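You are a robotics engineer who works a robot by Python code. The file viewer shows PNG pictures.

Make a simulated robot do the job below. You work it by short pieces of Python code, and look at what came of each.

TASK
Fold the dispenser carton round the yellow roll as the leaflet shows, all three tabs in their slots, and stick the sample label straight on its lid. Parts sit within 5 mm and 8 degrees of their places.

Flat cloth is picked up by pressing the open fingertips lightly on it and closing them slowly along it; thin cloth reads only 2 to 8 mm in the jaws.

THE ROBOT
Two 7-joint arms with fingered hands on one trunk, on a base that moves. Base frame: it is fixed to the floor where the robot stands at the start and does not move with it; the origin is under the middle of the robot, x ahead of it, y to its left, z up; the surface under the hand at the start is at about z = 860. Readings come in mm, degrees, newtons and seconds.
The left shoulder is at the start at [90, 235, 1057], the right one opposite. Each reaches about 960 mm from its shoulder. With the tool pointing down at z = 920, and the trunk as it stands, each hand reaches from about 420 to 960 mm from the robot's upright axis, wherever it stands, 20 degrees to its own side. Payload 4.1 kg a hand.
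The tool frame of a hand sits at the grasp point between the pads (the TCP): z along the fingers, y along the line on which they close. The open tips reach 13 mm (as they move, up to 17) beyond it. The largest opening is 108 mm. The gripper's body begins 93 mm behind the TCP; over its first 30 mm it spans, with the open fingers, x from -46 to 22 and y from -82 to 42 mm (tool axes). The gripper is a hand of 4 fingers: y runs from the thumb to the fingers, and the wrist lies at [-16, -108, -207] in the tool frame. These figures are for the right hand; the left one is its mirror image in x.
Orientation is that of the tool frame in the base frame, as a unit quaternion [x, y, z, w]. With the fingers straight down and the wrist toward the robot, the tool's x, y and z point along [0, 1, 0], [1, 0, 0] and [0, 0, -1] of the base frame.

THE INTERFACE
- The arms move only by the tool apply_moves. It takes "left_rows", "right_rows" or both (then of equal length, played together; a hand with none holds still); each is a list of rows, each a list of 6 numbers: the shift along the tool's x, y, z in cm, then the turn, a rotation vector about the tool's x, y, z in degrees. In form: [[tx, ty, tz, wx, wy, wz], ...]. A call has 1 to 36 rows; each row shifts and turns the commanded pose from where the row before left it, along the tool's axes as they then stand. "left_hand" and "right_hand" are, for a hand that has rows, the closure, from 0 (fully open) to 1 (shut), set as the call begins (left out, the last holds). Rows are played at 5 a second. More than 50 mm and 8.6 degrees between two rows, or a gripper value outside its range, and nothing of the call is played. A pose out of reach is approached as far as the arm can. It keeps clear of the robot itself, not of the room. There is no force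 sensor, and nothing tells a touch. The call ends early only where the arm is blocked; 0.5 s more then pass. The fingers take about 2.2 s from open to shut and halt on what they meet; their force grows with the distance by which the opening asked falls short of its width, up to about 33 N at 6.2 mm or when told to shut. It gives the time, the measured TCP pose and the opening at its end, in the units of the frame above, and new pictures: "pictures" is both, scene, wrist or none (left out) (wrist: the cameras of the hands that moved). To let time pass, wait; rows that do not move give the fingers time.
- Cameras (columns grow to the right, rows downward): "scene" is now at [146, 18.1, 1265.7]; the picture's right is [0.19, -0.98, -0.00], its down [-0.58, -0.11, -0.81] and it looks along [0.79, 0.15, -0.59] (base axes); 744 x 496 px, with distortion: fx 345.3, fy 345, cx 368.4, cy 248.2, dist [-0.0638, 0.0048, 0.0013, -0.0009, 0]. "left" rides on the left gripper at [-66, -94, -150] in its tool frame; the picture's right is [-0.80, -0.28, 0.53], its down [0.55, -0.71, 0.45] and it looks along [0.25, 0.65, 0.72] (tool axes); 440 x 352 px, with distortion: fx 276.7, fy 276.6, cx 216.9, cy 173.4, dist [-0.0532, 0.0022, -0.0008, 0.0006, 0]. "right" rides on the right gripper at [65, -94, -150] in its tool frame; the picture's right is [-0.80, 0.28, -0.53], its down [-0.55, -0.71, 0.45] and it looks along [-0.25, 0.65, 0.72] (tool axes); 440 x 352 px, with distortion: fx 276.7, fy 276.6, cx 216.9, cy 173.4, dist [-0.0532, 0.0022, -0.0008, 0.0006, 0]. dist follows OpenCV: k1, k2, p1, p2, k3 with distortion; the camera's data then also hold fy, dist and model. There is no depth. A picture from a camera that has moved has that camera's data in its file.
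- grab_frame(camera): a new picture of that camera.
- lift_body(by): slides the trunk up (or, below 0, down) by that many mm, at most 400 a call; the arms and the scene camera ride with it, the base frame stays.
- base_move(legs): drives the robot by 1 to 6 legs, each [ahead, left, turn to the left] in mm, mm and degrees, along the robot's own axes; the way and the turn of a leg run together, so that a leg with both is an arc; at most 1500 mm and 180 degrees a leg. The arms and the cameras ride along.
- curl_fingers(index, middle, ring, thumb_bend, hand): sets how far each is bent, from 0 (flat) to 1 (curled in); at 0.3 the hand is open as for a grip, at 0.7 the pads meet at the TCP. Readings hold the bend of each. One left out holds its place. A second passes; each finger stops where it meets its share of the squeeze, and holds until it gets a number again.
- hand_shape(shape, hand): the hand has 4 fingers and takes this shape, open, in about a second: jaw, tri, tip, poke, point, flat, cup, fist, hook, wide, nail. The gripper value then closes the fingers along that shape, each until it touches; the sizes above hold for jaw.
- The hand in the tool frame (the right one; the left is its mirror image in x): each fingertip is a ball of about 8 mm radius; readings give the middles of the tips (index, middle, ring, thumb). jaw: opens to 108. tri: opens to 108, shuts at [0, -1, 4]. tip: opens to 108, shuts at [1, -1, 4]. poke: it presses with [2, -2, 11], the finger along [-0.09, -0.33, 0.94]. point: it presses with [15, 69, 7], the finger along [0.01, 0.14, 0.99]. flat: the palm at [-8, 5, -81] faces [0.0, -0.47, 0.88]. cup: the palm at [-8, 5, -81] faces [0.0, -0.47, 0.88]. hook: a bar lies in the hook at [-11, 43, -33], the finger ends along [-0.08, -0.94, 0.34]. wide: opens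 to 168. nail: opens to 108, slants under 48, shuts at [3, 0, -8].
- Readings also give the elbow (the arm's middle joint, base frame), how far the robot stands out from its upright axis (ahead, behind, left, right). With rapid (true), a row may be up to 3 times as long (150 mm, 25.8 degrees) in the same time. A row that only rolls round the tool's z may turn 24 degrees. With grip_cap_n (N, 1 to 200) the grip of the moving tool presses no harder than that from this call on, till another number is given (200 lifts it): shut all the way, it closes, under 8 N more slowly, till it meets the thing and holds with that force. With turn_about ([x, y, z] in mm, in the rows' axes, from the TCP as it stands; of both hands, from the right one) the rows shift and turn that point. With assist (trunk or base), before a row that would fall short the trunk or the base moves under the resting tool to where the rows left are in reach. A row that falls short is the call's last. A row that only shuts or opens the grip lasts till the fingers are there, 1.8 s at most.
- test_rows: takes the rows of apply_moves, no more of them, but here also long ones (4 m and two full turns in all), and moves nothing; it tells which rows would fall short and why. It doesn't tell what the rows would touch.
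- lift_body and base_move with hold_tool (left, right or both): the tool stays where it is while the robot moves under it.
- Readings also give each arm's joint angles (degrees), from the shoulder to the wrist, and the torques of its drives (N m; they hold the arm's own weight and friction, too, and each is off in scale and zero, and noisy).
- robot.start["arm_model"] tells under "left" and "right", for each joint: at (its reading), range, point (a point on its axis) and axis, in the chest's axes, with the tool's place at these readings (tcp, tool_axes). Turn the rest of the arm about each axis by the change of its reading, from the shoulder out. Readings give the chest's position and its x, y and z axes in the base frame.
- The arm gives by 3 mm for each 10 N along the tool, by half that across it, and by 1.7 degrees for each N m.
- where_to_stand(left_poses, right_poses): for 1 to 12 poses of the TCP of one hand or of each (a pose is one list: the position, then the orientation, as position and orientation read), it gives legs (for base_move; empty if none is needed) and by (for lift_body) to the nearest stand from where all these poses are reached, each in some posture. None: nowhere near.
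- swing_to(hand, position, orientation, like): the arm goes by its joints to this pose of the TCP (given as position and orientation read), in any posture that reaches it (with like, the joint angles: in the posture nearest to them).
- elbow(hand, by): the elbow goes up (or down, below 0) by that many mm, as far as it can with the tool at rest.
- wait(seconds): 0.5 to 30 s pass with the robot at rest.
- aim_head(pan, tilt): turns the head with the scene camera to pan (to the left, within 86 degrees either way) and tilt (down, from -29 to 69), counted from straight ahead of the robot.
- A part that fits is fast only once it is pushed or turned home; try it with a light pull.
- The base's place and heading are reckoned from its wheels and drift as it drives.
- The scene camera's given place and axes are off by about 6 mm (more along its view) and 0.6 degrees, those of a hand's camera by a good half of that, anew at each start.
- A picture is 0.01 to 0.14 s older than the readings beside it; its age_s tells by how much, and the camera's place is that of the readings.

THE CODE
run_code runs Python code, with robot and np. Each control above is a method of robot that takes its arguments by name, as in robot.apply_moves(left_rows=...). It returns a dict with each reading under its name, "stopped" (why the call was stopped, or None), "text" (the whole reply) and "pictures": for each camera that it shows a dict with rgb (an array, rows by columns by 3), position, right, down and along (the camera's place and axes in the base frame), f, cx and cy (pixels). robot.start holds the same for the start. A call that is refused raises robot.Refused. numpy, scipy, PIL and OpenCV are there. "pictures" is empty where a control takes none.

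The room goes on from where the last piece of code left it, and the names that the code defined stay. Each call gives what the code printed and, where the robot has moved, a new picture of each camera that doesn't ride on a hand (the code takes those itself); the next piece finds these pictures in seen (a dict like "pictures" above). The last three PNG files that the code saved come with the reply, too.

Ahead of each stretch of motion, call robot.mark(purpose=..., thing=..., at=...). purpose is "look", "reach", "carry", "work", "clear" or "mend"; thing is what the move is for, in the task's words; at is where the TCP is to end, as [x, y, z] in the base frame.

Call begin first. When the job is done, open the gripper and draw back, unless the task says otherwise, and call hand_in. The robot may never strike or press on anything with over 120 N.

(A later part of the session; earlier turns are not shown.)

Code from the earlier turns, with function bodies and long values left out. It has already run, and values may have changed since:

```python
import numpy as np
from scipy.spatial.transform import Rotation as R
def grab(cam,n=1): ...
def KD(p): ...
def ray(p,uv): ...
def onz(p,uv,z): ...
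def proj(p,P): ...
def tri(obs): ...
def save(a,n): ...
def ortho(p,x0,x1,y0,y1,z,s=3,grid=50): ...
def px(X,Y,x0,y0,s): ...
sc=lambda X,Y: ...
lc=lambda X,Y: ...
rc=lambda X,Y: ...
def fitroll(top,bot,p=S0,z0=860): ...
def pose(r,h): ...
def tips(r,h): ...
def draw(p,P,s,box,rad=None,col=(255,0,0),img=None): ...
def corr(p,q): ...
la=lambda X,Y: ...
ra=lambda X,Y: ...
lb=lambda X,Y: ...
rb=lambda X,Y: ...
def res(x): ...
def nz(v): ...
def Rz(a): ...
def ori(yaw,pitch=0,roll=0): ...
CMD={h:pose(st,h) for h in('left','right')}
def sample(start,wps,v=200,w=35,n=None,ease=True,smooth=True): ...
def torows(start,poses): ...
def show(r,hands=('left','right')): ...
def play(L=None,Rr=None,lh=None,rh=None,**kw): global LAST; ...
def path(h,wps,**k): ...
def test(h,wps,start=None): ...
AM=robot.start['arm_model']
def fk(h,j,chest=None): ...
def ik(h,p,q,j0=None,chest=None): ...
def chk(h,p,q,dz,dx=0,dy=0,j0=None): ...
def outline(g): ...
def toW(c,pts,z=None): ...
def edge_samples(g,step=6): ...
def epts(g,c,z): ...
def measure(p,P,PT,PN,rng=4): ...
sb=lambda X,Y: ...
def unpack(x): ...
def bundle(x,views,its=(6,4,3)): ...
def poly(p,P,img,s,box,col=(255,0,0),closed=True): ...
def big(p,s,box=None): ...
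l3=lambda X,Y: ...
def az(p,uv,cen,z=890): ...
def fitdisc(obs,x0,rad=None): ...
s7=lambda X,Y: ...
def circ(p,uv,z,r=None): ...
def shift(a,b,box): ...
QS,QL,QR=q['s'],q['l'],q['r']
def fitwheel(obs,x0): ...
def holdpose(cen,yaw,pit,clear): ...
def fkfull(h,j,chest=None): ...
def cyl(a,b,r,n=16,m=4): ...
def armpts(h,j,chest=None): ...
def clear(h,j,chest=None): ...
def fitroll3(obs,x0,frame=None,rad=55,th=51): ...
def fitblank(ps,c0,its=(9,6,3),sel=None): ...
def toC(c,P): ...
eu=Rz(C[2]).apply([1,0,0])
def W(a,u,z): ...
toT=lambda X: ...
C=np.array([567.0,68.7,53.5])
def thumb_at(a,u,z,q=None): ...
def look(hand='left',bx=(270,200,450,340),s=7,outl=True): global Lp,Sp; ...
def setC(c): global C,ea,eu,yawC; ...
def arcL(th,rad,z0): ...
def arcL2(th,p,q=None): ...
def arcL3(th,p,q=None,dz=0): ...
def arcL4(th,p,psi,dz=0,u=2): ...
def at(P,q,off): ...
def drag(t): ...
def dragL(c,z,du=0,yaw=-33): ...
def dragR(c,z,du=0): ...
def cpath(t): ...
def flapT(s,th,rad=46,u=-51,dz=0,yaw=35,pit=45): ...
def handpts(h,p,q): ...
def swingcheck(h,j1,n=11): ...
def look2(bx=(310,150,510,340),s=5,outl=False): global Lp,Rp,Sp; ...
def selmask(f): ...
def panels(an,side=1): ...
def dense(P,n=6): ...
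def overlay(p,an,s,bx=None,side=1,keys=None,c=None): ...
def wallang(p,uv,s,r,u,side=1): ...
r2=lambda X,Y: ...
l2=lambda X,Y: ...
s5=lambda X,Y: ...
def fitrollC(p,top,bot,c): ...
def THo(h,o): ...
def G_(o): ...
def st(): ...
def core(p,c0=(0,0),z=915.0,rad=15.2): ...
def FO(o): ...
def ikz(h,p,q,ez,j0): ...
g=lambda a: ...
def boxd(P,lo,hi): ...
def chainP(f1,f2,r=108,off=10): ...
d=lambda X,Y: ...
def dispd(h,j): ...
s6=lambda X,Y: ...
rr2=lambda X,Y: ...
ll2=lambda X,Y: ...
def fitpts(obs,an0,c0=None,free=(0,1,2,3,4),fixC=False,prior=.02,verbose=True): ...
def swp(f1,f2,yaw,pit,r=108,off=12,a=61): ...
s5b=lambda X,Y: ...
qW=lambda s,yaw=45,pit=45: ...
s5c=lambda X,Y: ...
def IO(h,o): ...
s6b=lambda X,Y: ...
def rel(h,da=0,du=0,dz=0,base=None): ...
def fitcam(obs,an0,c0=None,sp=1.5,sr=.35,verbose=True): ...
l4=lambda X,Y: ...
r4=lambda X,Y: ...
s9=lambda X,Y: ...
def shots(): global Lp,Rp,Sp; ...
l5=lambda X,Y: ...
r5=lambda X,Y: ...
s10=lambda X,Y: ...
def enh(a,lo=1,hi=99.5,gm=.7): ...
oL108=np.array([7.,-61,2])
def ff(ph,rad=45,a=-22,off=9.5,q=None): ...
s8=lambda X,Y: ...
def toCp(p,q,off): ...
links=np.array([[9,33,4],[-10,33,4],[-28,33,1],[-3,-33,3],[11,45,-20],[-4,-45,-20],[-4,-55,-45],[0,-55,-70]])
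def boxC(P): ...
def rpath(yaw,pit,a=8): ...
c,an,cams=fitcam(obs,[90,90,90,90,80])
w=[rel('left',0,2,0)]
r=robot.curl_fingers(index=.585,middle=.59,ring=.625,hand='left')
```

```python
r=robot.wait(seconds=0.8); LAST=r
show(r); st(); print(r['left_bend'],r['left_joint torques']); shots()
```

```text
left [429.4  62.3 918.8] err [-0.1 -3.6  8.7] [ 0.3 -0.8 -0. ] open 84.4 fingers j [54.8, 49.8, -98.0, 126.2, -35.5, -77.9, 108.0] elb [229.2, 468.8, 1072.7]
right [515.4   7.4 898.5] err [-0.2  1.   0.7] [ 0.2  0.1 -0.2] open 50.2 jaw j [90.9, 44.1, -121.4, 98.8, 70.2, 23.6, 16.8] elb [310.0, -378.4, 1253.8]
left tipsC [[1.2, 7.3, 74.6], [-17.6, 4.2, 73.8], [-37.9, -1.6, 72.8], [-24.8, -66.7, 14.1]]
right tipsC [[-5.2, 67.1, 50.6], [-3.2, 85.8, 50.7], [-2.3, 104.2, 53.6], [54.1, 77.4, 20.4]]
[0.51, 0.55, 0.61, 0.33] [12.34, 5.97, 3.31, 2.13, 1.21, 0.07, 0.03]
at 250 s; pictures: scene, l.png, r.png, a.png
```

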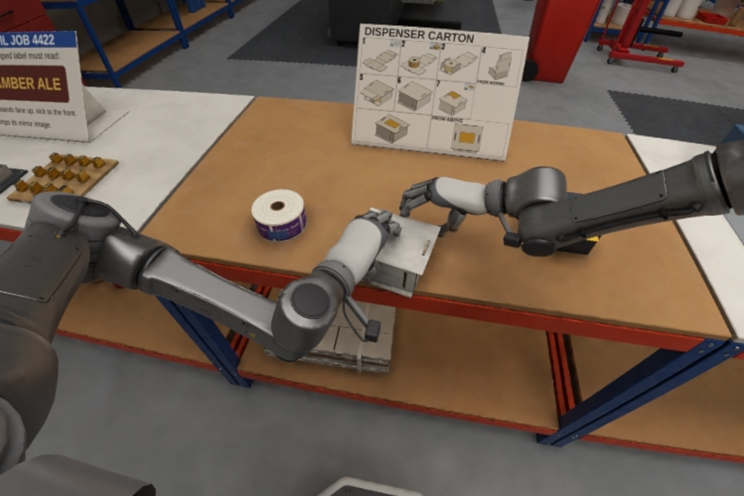

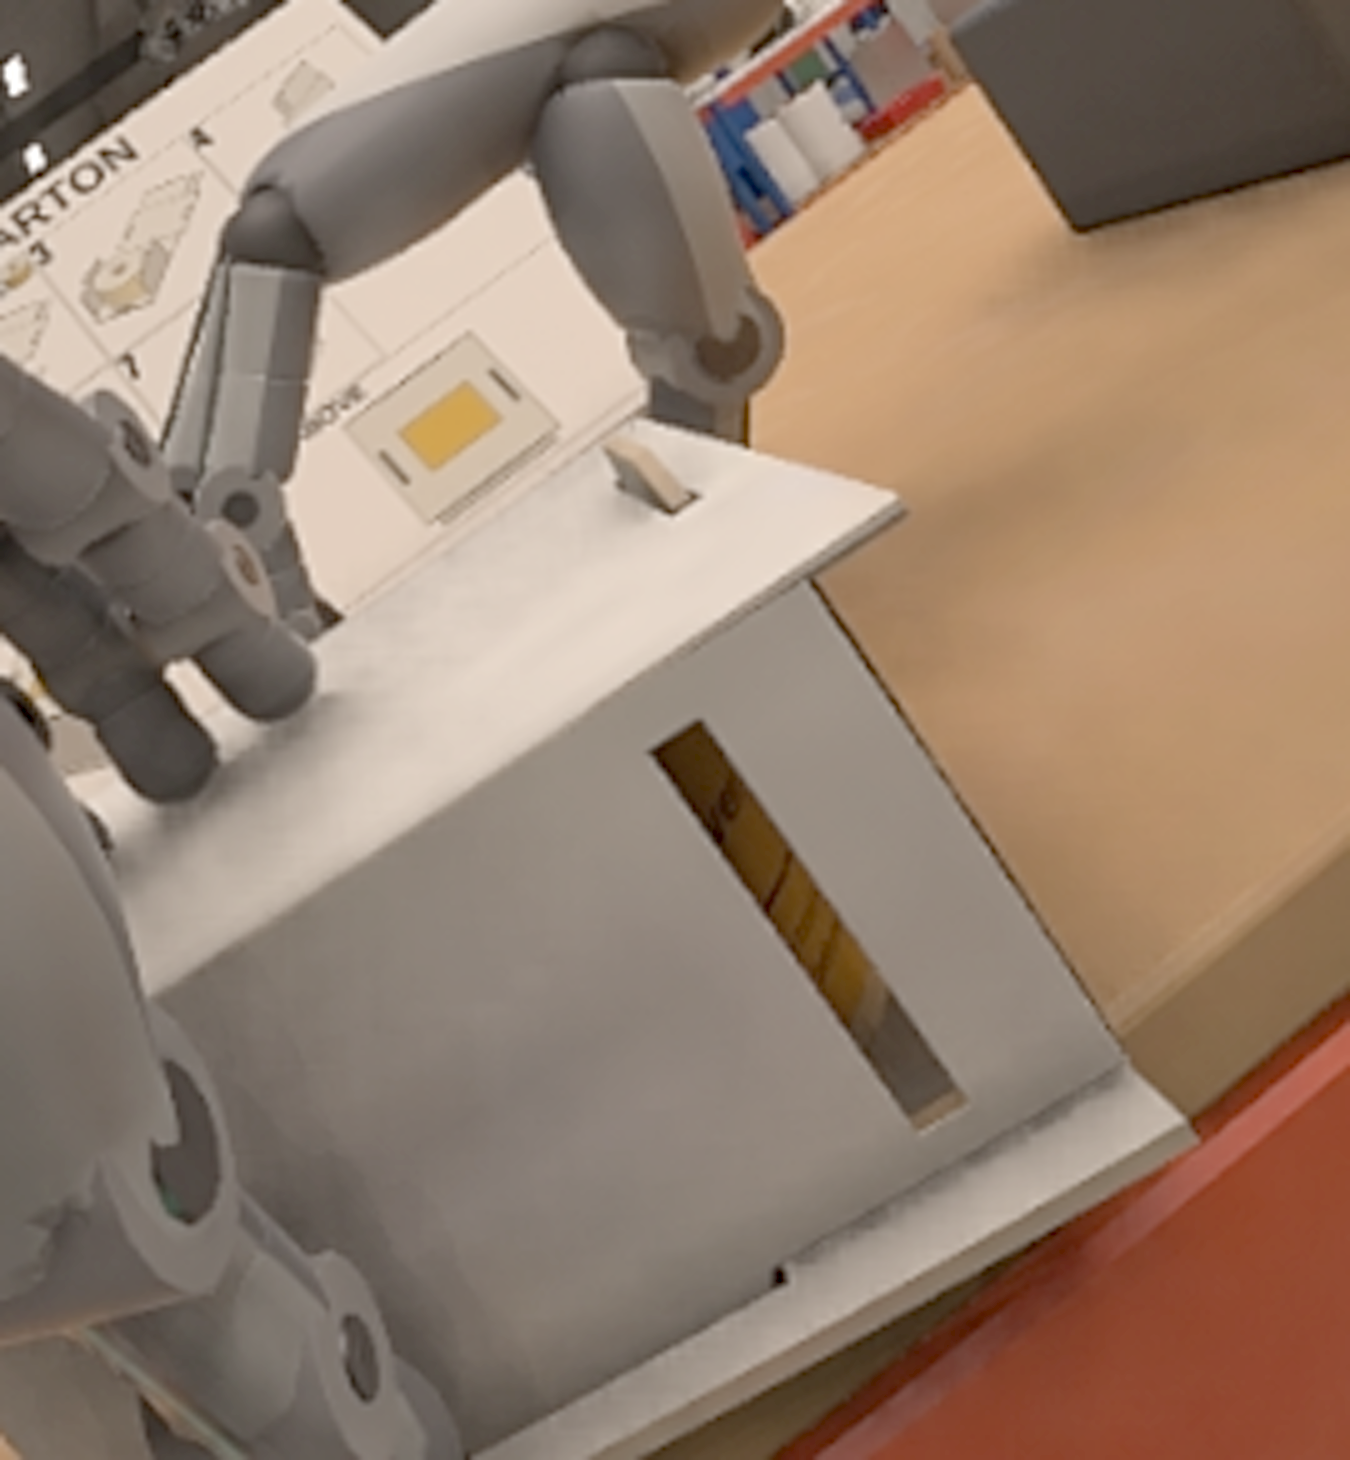

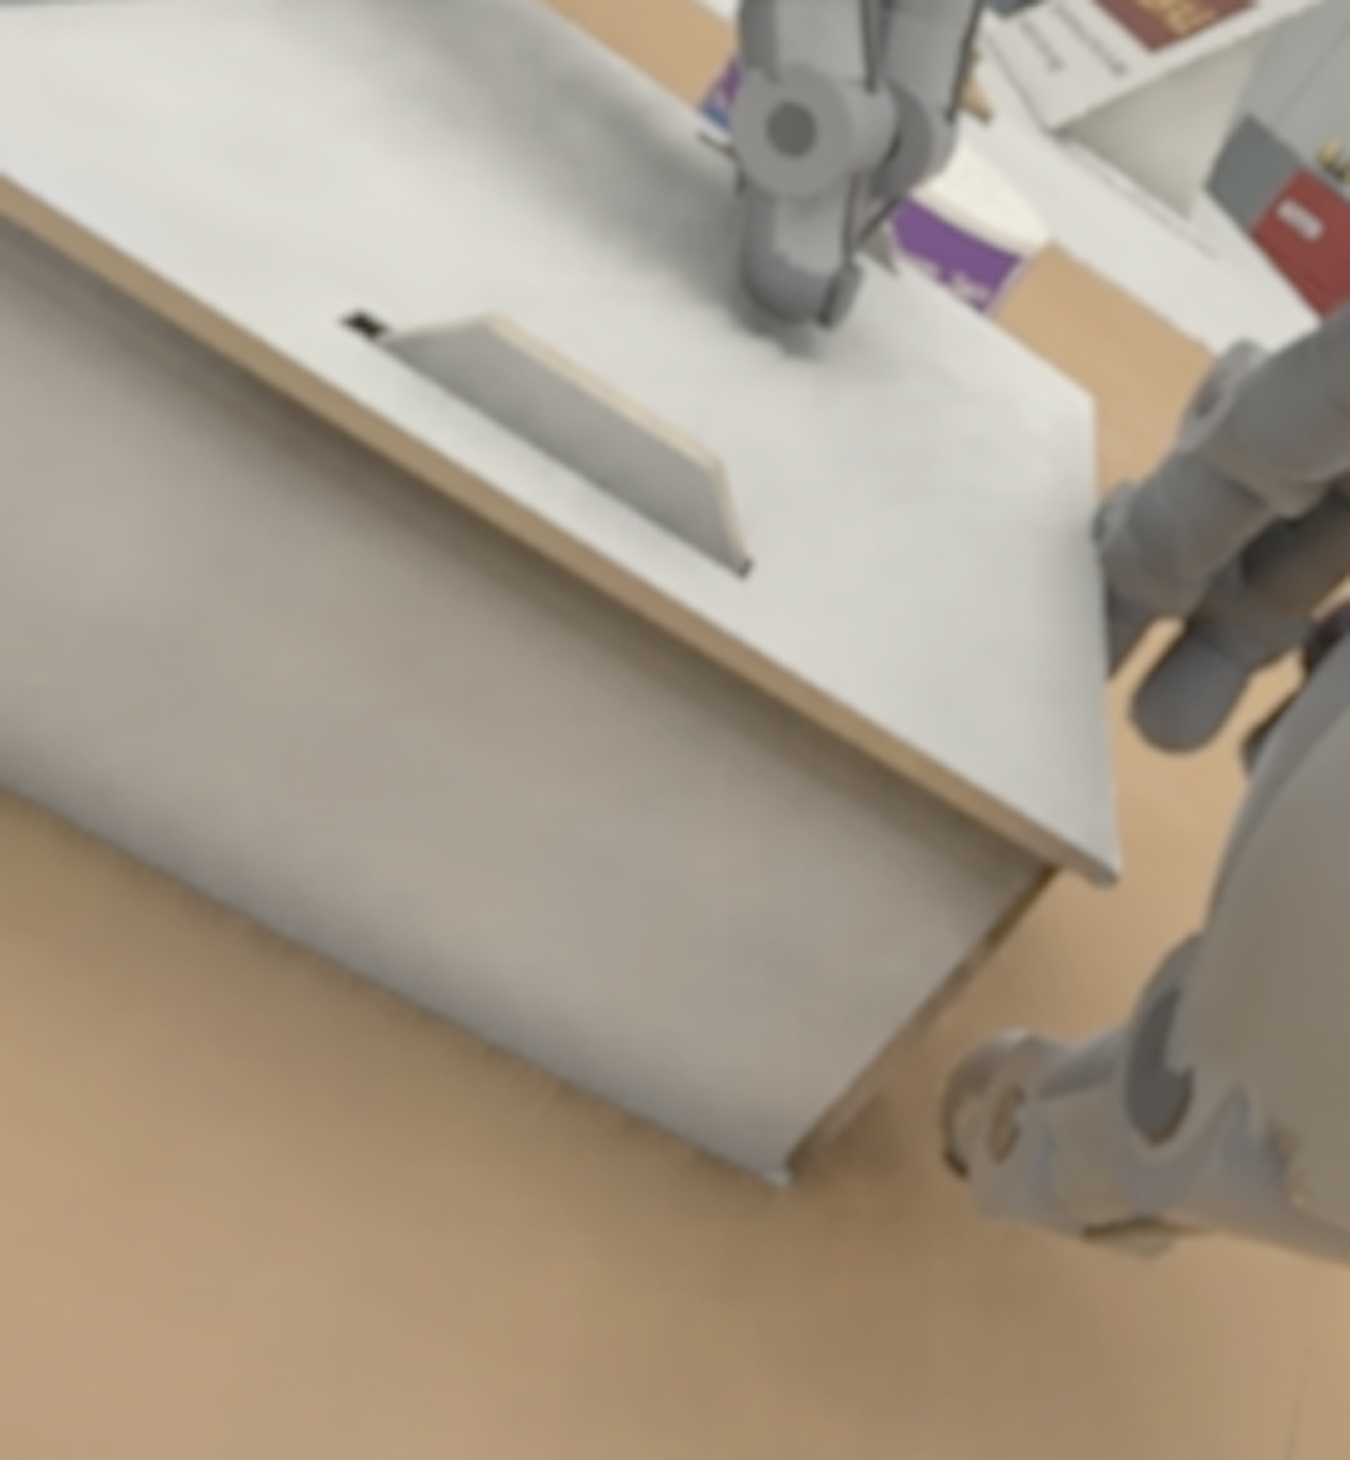

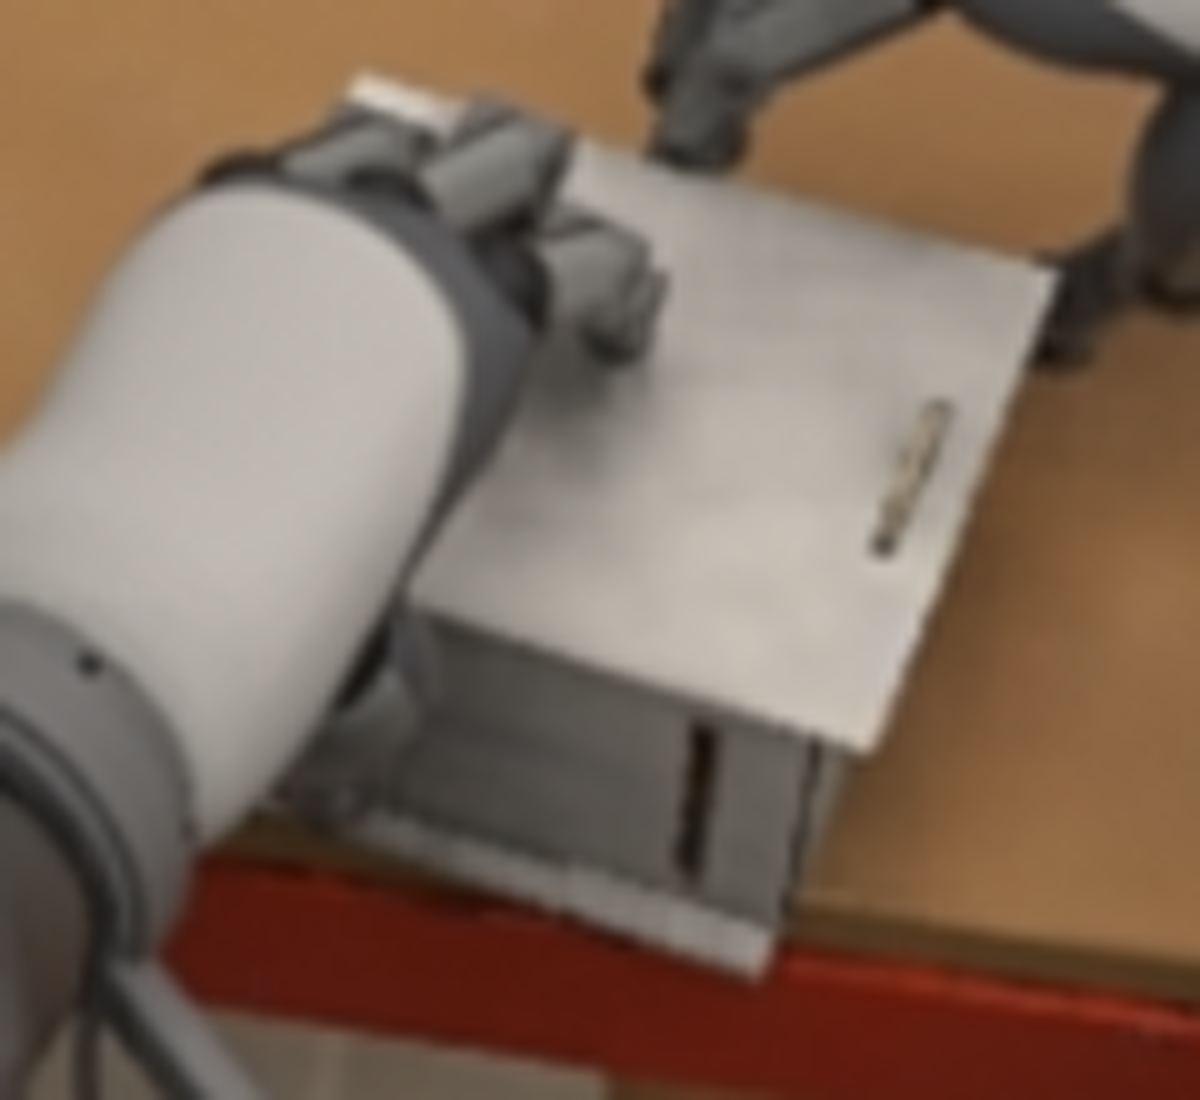

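```python
p0,q0=CMD['left']; oM=np.array(LAST['left_fingertips'][1]); piv=p0+q0.apply(oM)
w=[]
for k,(dp,dz,du) in enumerate([(2,-.5,-1),(4,-1.5,-2.5),(6,-3,-4),(6,-4,-4)]):
    q=q0*R.from_euler('x',dp,degrees=True)
    w.append(at(piv+du*eu+[0,0,dz],q,oM)); print(toC(C,w[-1][0]+q.apply(np.array(LAST['left_fingertips']))).round(1).tolist())
print(toC(C,p0+q0.apply(np.array(LAST['left_fingertips']))).round(1).tolist())
```

```text
[[-2.4, 5.9, 65.0], [-21.3, 2.8, 64.3], [-41.6, -3.1, 63.5], [-28.2, -70.8, 8.0]]
[[-2.4, 4.5, 63.8], [-21.3, 1.3, 63.3], [-41.6, -4.6, 62.8], [-28.4, -74.2, 9.6]]
[[-2.4, 3.0, 62.1], [-21.3, -0.2, 61.8], [-41.6, -6.1, 61.5], [-28.6, -77.6, 10.8]]
[[-2.4, 3.0, 61.1], [-21.3, -0.2, 60.8], [-41.6, -6.1, 60.5], [-28.6, -77.6, 9.8]]
[[-2.4, 6.9, 65.7], [-21.3, 3.8, 64.8], [-41.6, -2.1, 63.7], [-28.0, -67.8, 5.9]]
at 250 s; pictures: none, as the robot has not moved
```

```python
w=[]
for dp,dz,du in[(2,-.3,0),(4.5,-1,-.5),(7,-2,-1),(7,-3.5,-1)]:
    q=q0*R.from_euler('x',dp,degrees=True); w.append(at(piv+du*eu+[0,0,dz],q,oM))
robot.mark(purpose='work',thing='press the front tab home in its slot',at=list(w[-1][0]))
r=play(L=w); st(); print(r['left_bend'],r['left_joint torques']); shots()
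```

```text
left [427.2  64.3 920.5] err [ 0.2 -2.2 11. ] [-0.1 -1.2  0.1] open 72.4 fingers j [57.9, 50.8, -97.7, 129.6, -25.9, -77.8, 105.8] elb [236.0, 467.1, 1090.4]
left tipsC [[-2.2, -1.3, 71.7], [-19.2, 3.2, 72.8], [-39.3, -1.3, 71.6], [-25.6, -70.5, 24.1]]
right tipsC [[-4.4, 66.5, 50.7], [-3.2, 85.6, 50.4], [-2.2, 104.0, 53.3], [54.1, 77.2, 20.1]]
[0.58, 0.55, 0.61, 0.34] [9.75, 6.76, 0.86, 0.98, 2.5, 0.1, -0.11]
at 251 s; pictures: scene, l.png, r.png, a.png
```

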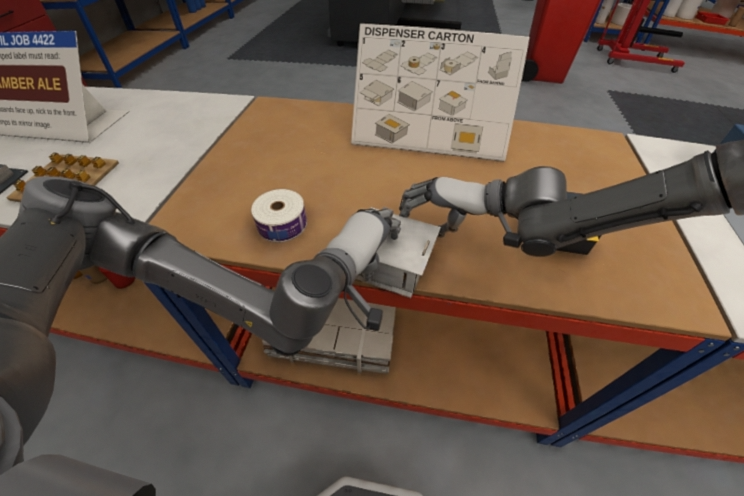

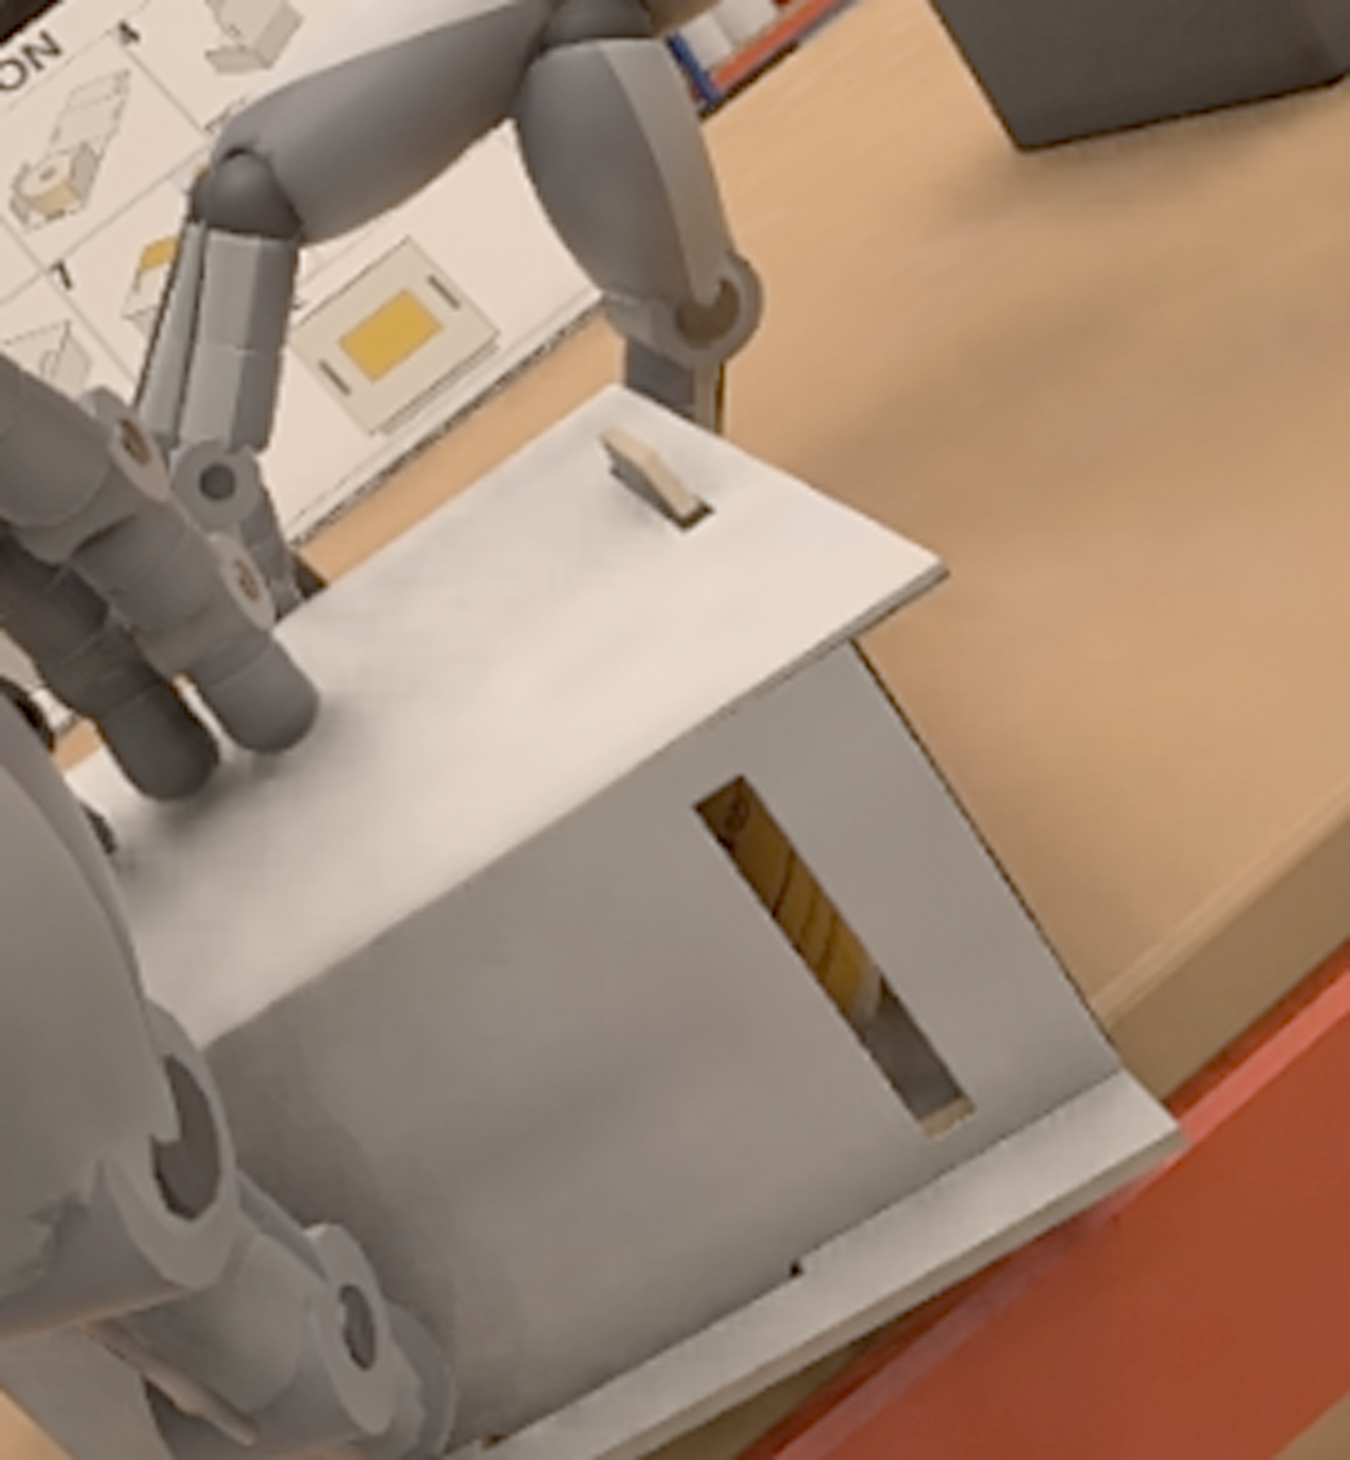

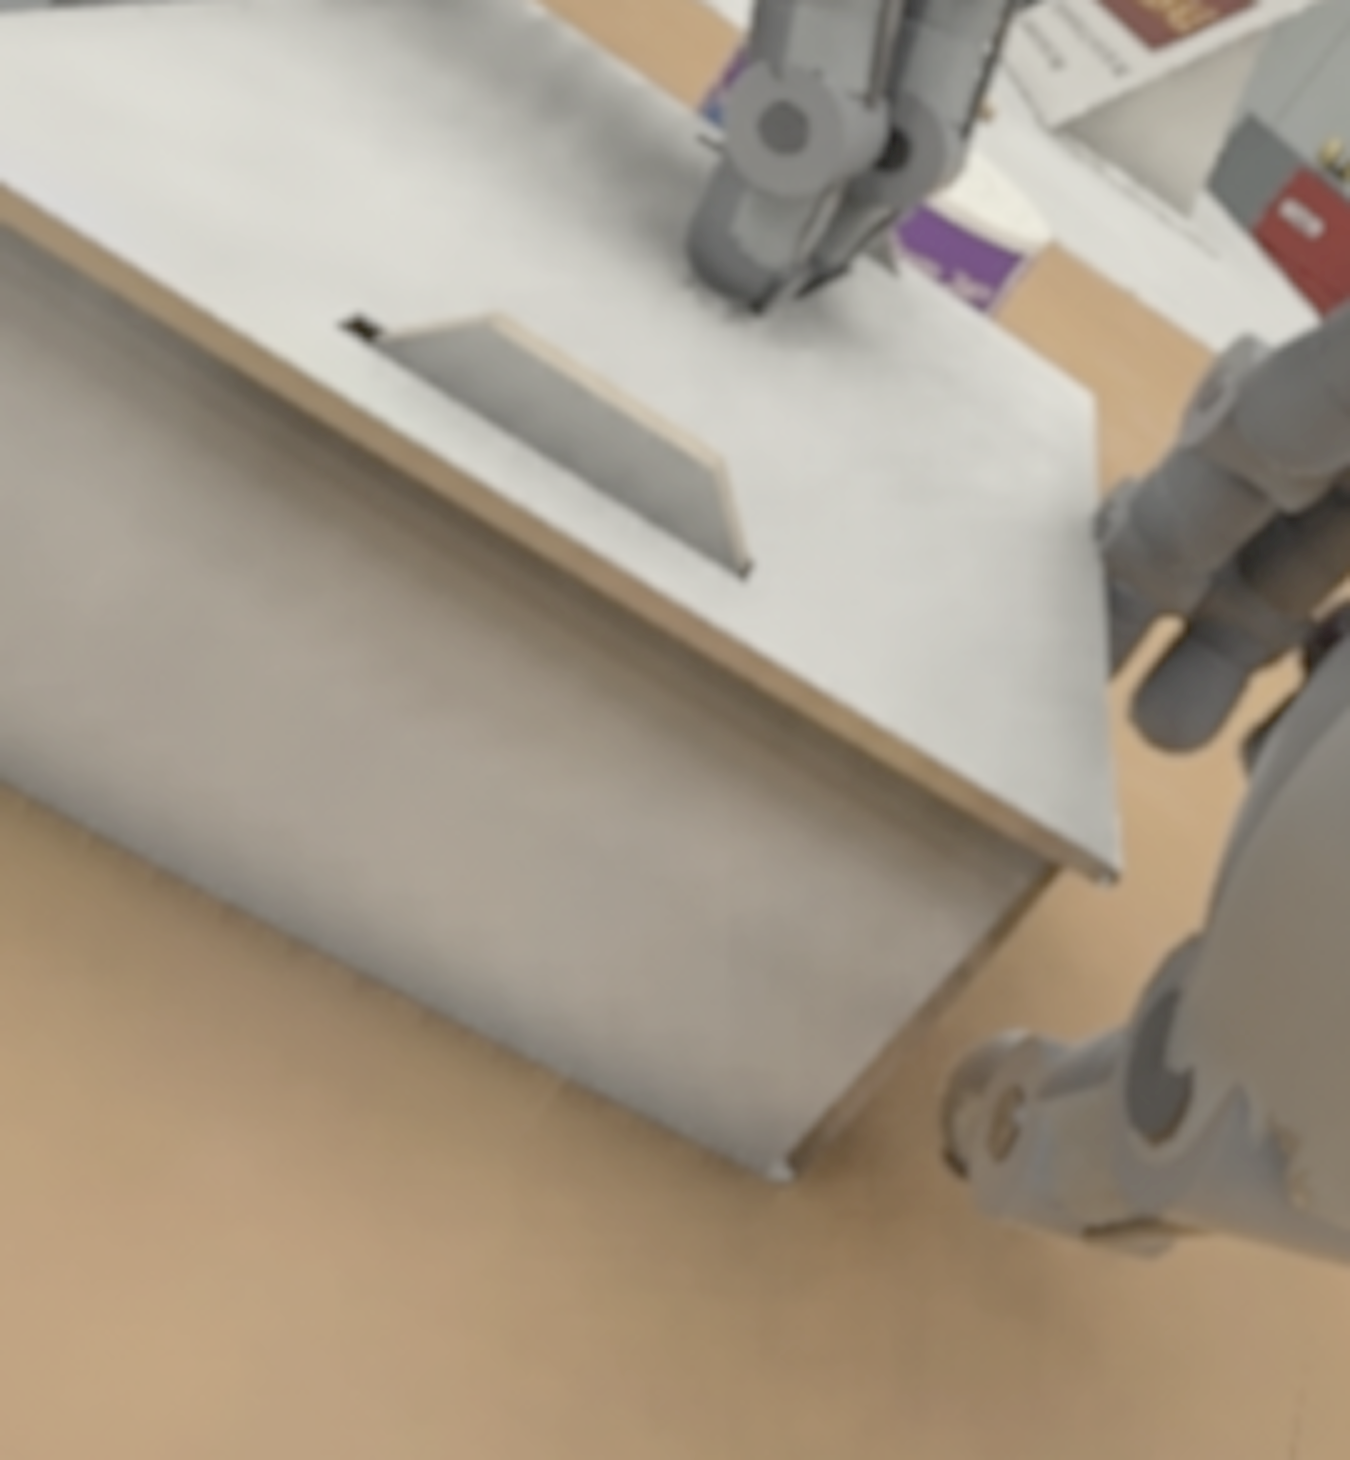

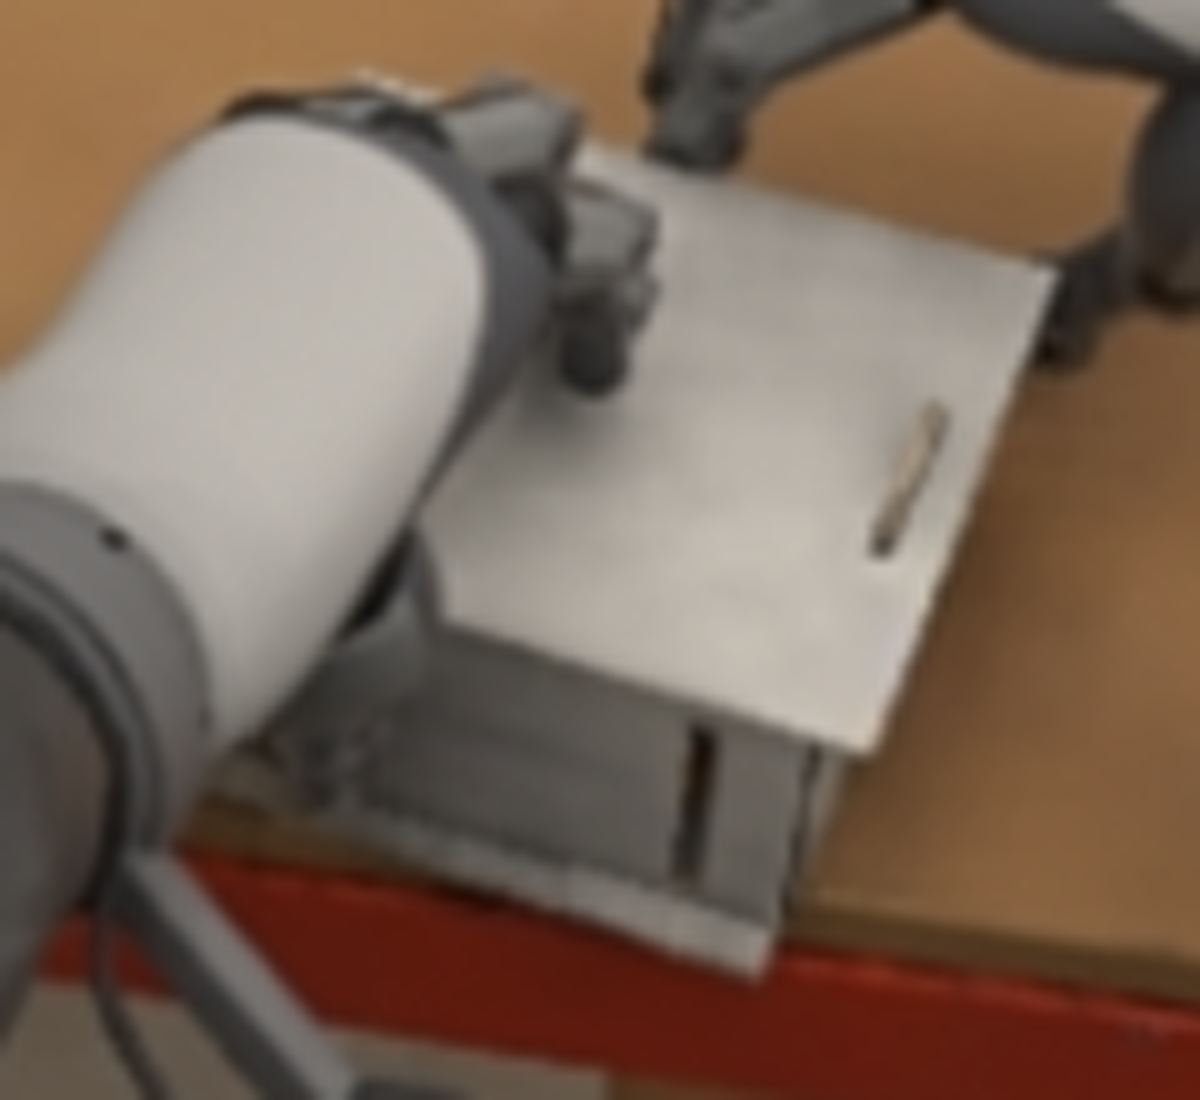

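```python
print(AM['right']['range'])
good=[40,45,-65,125,-30,-50,65]; flip=LAST['right_joint angles']
def rep(h,p,q,j0,ez=None):
    j,e=ik(h,np.array(p,float),q,j0) if ez is None else ikz(h,np.array(p,float),q,ez,j0)
    _,_,P,_=fkfull(h,j); return j.round(),round(e,1),P[3].round(),{k:v[0] for k,v in clear(h,j).items()}
for name,j0 in(('good',good),('flip',flip)):
    print(name)
    for pit in(50,60,70): print(' pick',pit,*rep('right',[515,-293,930],ori(0,pit),j0))
    for (x,y,yw) in[(446,47,-11),(490,40,-11),(490,40,0),(490,30,10),(520,30,-11)]:
        print(' place',x,y,yw,*rep('right',[x,y,955],ori(yw,45),j0))
S=corr(grab('scene',12),QS); save(big(S,10,(515,180,625,265)),'a.png'); save(big(S,6,(345,15,530,170)),'l.png')
```

```text
[[-66.0, 170.0], [-23.0, 147.0], [-147.0, 147.0], [2.0, 144.0], [-164.0, 164.0], [-115.0, 115.0], [-172.0, 172.0]]
good
 pick 50 [ 13.  53. -40. 112. -43. -45.  95.] 0.0 [  36. -530.  968.] {'fore': 78, 'j6': 54, 'j7': 72, 'elb': 289, 'cam': 77}
 pick 60 [ 19.  59. -52. 106. -63. -52. 119.] 0.0 [  58. -547. 1002.] {'fore': 63, 'j6': 42, 'j7': 49, 'elb': 282, 'cam': 48}
 pick 70 [ 25.  60. -64. 100. -74. -64. 133.] 0.0 [  86. -547. 1021.] {'fore': 48, 'j6': 28, 'j7': 25, 'elb': 266, 'cam': 21}
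 place 446 47 -11 [ 33.   5. -65. 104. -50. -96.  73.] 0.0 [ 162. -223.  886.] {'fore': 143, 'j6': 132, 'j7': 126, 'elb': 136, 'cam': 134}
 place 490 40 -11 [ 37.   7. -63.  99. -45. -93.  75.] 0.0 [ 186. -233.  902.] {'fore': 112, 'j6': 93, 'j7': 111, 'elb': 116, 'cam': 118}
 place 490 40 0 [ 36.  14. -63. 106. -40. -83.  74.] 0.0 [ 185. -277.  904.] {'fore': 115, 'j6': 98, 'j7': 111, 'elb': 118, 'cam': 122}
 place 490 30 10 [ 36.  21. -63. 111. -35. -73.  74.] 0.0 [ 184. -328.  914.] {'fore': 113, 'j6': 96, 'j7': 110, 'elb': 124, 'cam': 125}
 place 520 30 -11 [ 39.   9. -61.  97. -42. -90.  77.] 0.0 [ 199. -242.  913.] {'fore': 92, 'j6': 70, 'j7': 109, 'elb': 109, 'cam': 115}
flip
 pick 50 [  91.   60. -129.  125.  157.   87.  -42.] 0.0 [ 256. -469. 1279.] {'fore': 155, 'j6': 92, 'j7': 72, 'elb': 360, 'cam': 77}
 pick 60 [  79.   62. -120.  124.  144.   93.  -47.] 0.0 [ 240. -495. 1223.] {'fore': 129, 'j6': 66, 'j7': 49, 'elb': 314, 'cam': 48}
 pick 70 [  68.   62. -113.  120.  130.   97.  -51.] 0.0 [ 224. -508. 1171.] {'fore': 103, 'j6': 44, 'j7': 25, 'elb': 277, 'cam': 21}
 place 446 47 -11 [  55.   15.  -85.  108.  -28. -114.   95.] 0.0 [ 266. -257.  987.] {'fore': 113, 'j6': 137, 'j7': 126, 'elb': 108, 'cam': 134}
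 place 490 40 -11 [  63.   19.  -91.  105.  -16. -111.  105.] 0.0 [ 299. -268. 1043.] {'fore': 117, 'j6': 101, 'j7': 111, 'elb': 120, 'cam': 118}
 place 490 40 0 [ 60.  25. -69. 118. 163.  99. -98.] 0.0 [ 294. -314. 1047.] {'fore': 165, 'j6': 138, 'j7': 111, 'elb': 125, 'cam': 122}
 place 490 30 10 [  50.   30.  -59.  122.  163.   82. -108.] 0.0 [ 254. -363. 1005.] {'fore': 149, 'j6': 134, 'j7': 110, 'elb': 122, 'cam': 125}
 place 520 30 -11 [  66.   21.  -92.  103.  -13. -107.  108.] 0.0 [ 307. -278. 1061.] {'fore': 98, 'j6': 78, 'j7': 109, 'elb': 134, 'cam': 116}
at 251 s; pictures: a.png, l.png
```

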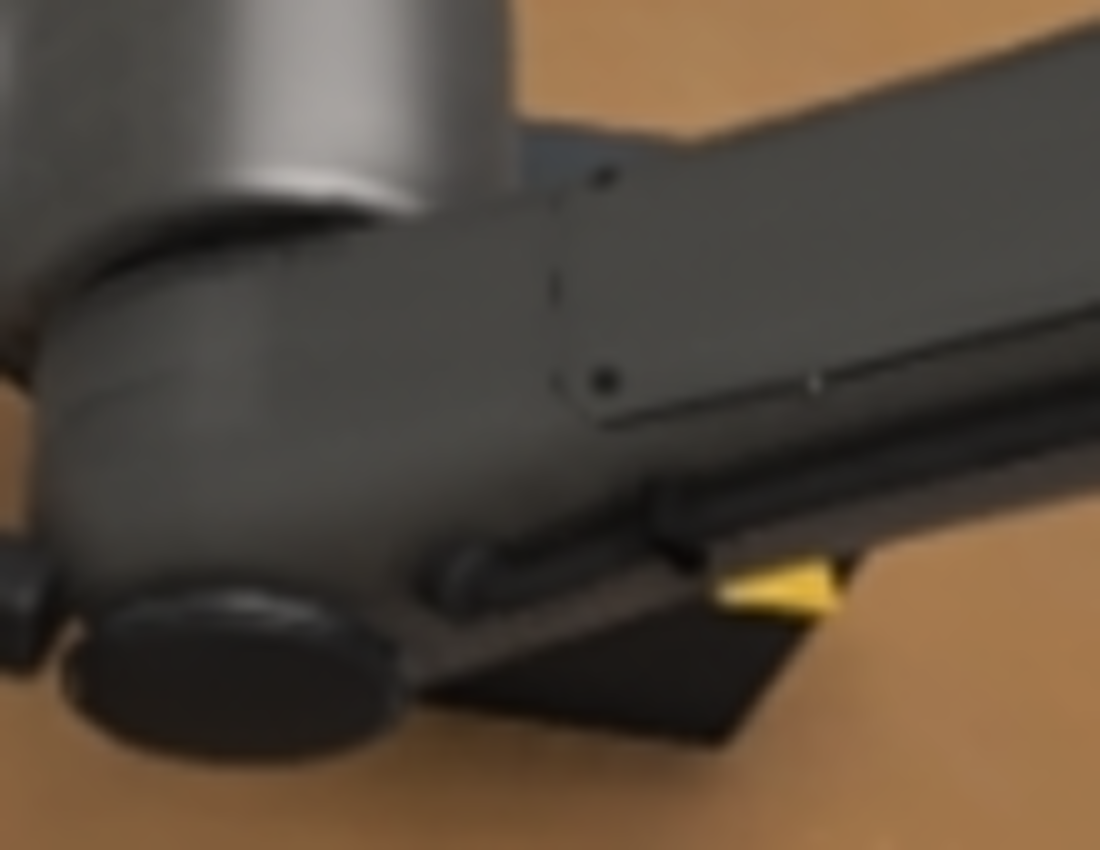

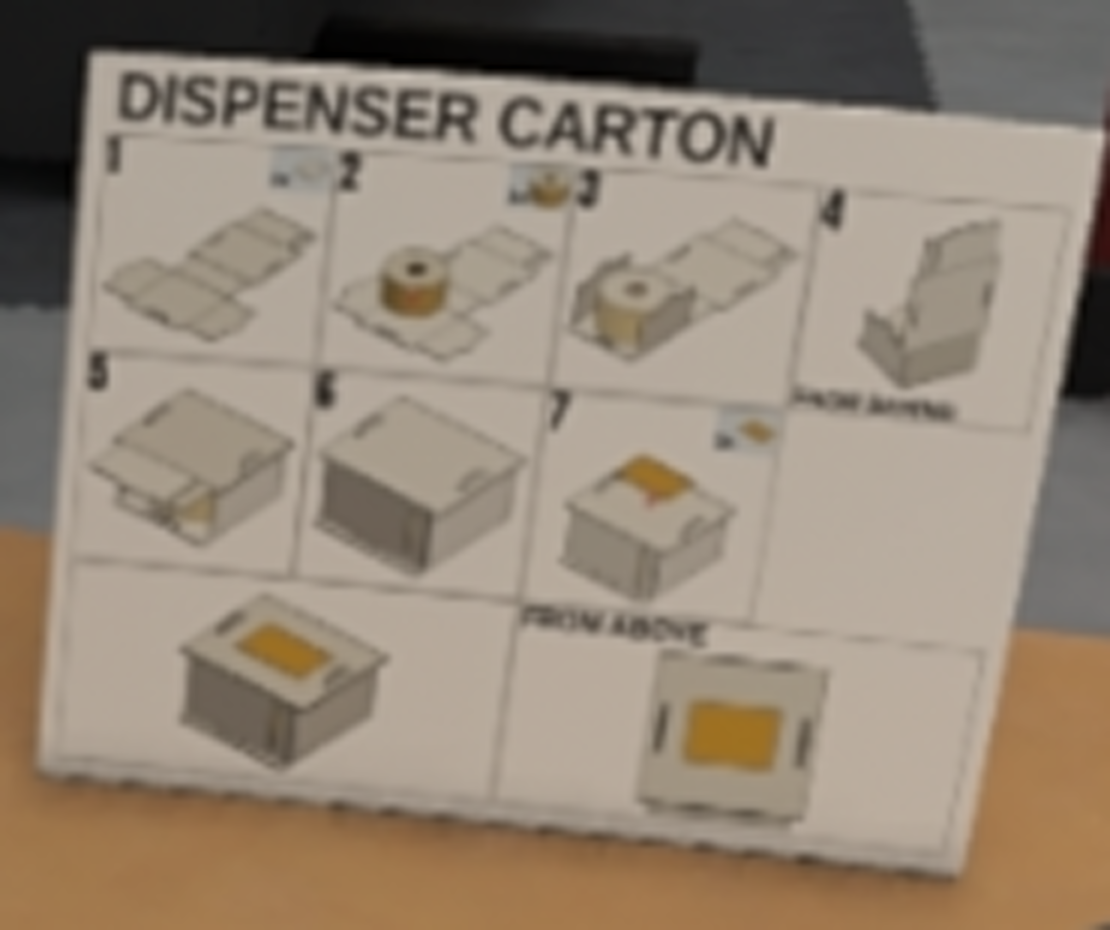

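```python
qL=CMD['left'][1]; print(toC(C,CMD['left'][0]+qL.apply(oL108)).round(1))
L=[rel('left',0,-1,3),rel('left',0,-2,8),rel('left',2,-3,11)]
L+=sample(L[-1],[at(W(4,-78,22),qL,oL108)],n=5)
pR,qR=CMD['right']
Rr=path('right',[rel('right',2,8,8),rel('right',20,20,70),rel('right',70,10,135)],n=8)
print([ (toC(C,p+q.apply(oL108))[0].round(1).tolist()) for p,q in L])
j=np.array(LAST['right_joint angles'])
for p,q in Rr:
    j,e=ik('right',p,q,j); print(j.round(),round(e,1),[round(boxC(p+q.apply([l]))) for l in links],dispd('right',j))
test('right',Rr)
qP=ori(0,60); pPre=np.array([515,-293,930])+qP.apply([0,0,-75])+[0,0,25]
jP,e=ik('right',pPre,qP,[19,59,-52,106,-63,-52,119]); print(pPre,jP.round(),e)
for t in np.linspace(0,1,11):
    jj=j+(jP-j)*t; p,q,_,_=fkfull('right',jj); print(round(t,1),p.round(),dispd('right',jj),{k:v[0] for k,v in clear('right',jj).items()})
```

```text
[[-27.8 -70.3  13.1]]
[[-27.8, -71.3, 16.1], [-27.8, -72.3, 21.1], [-25.8, -73.3, 24.1], [-22.1, -73.9, 23.8], [-14.7, -75.1, 23.3], [-7.2, -76.2, 22.8], [0.3, -77.4, 22.3], [4.0, -78.0, 22.0]]
[  92.   43. -124.   96.   68.   26.   21.] 0.0 [13, 32, 50, 23, 23, 29, 36, 47] {'fore': 91, 'j6': 81, 'j7': 80, 'elb': 312, 'cam': 116, 'hand': 114}
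[  95.   44. -126.   97.   67.   28.   24.] 0.0 [24, 40, 58, 29, 44, 32, 47, 64] {'fore': 99, 'j6': 92, 'j7': 91, 'elb': 328, 'cam': 125, 'hand': 114}
[  98.   45. -128.   97.   65.   29.   27.] 0.0 [44, 56, 72, 34, 67, 44, 64, 84] {'fore': 114, 'j6': 103, 'j7': 108, 'elb': 347, 'cam': 133, 'hand': 119}
[ 101.   47. -129.   98.   64.   30.   29.] 0.0 [63, 73, 87, 46, 88, 62, 84, 105] {'fore': 131, 'j6': 117, 'j7': 123, 'elb': 367, 'cam': 143, 'hand': 127}
[ 103.   48. -131.  100.   63.   31.   32.] 0.0 [81, 89, 101, 61, 107, 81, 104, 127] {'fore': 147, 'j6': 129, 'j7': 136, 'elb': 386, 'cam': 154, 'hand': 135}
[ 106.   50. -132.  101.   61.   32.   33.] 0.0 [98, 104, 115, 79, 124, 100, 125, 148] {'fore': 164, 'j6': 142, 'j7': 146, 'elb': 406, 'cam': 166, 'hand': 143}
[ 108.   53. -134.  103.   60.   33.   35.] 0.0 [114, 119, 128, 98, 141, 121, 147, 170] {'fore': 182, 'j6': 156, 'j7': 158, 'elb': 428, 'cam': 180, 'hand': 150}
[ 109.   54. -135.  105.   59.   33.   36.] 0.0 [122, 126, 134, 108, 148, 132, 158, 181] {'fore': 190, 'j6': 165, 'j7': 164, 'elb': 439, 'cam': 187, 'hand': 147}
every row is in reach
right fingertips at the last pose, as now bent (base frame): [[510.0, -32.0, 1045.0], [527.0, -36.0, 1044.0], [546.0, -41.0, 1047.0], [509.0, -92.0, 1015.0]]
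[ 450.04809472 -293.          992.5       ] [ 14.  67. -51. 124. -56. -59. 111.] 0.0012377159710985843
0.0 [ 513.  -64. 1033.] {'fore': 190, 'j6': 165, 'j7': 164, 'elb': 439, 'cam': 187, 'hand': 147} {'fore': 244, 'j6': 211, 'j7': 226, 'elb': 447, 'cam': 242}
0.1 [480. -55. 976.] {'fore': 155, 'j6': 138, 'j7': 130, 'elb': 398, 'cam': 167, 'hand': 126} {'fore': 199, 'j6': 167, 'j7': 178, 'elb': 397, 'cam': 202}
0.2 [456. -51. 934.] {'fore': 133, 'j6': 120, 'j7': 112, 'elb': 366, 'cam': 163, 'hand': 113} {'fore': 162, 'j6': 131, 'j7': 142, 'elb': 350, 'cam': 170}
0.3 [442. -51. 905.] {'fore': 125, 'j6': 102, 'j7': 103, 'elb': 346, 'cam': 145, 'hand': 111} {'fore': 132, 'j6': 102, 'j7': 116, 'elb': 308, 'cam': 144}
0.4 [440. -57. 886.] {'fore': 108, 'j6': 79, 'j7': 99, 'elb': 340, 'cam': 124, 'hand': 113} {'fore': 109, 'j6': 81, 'j7': 98, 'elb': 274, 'cam': 126}
0.5 [446. -71. 879.] {'fore': 88, 'j6': 62, 'j7': 88, 'elb': 342, 'cam': 109, 'hand': 115} {'fore': 95, 'j6': 69, 'j7': 87, 'elb': 252, 'cam': 115}
0.6 [457. -96. 882.] {'fore': 73, 'j6': 49, 'j7': 83, 'elb': 352, 'cam': 98, 'hand': 116} {'fore': 90, 'j6': 67, 'j7': 82, 'elb': 246, 'cam': 110}
0.7 [ 468. -132.  895.] {'fore': 61, 'j6': 40, 'j7': 83, 'elb': 372, 'cam': 93, 'hand': 89} {'fore': 93, 'j6': 71, 'j7': 82, 'elb': 258, 'cam': 109}
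0.8 [ 475. -180.  919.] {'fore': 53, 'j6': 34, 'j7': 88, 'elb': 402, 'cam': 92, 'hand': 48} {'fore': 104, 'j6': 81, 'j7': 89, 'elb': 277, 'cam': 112}
0.9 [ 470. -235.  951.] {'fore': 47, 'j6': 29, 'j7': 98, 'elb': 439, 'cam': 98, 'hand': 53} {'fore': 120, 'j6': 96, 'j7': 103, 'elb': 300, 'cam': 120}
1.0 [ 450. -293.  992.] {'fore': 45, 'j6': 25, 'j7': 101, 'elb': 480, 'cam': 108, 'hand': 70} {'fore': 140, 'j6': 114, 'j7': 126, 'elb': 330, 'cam': 136}
at 251 s; pictures: scene
```

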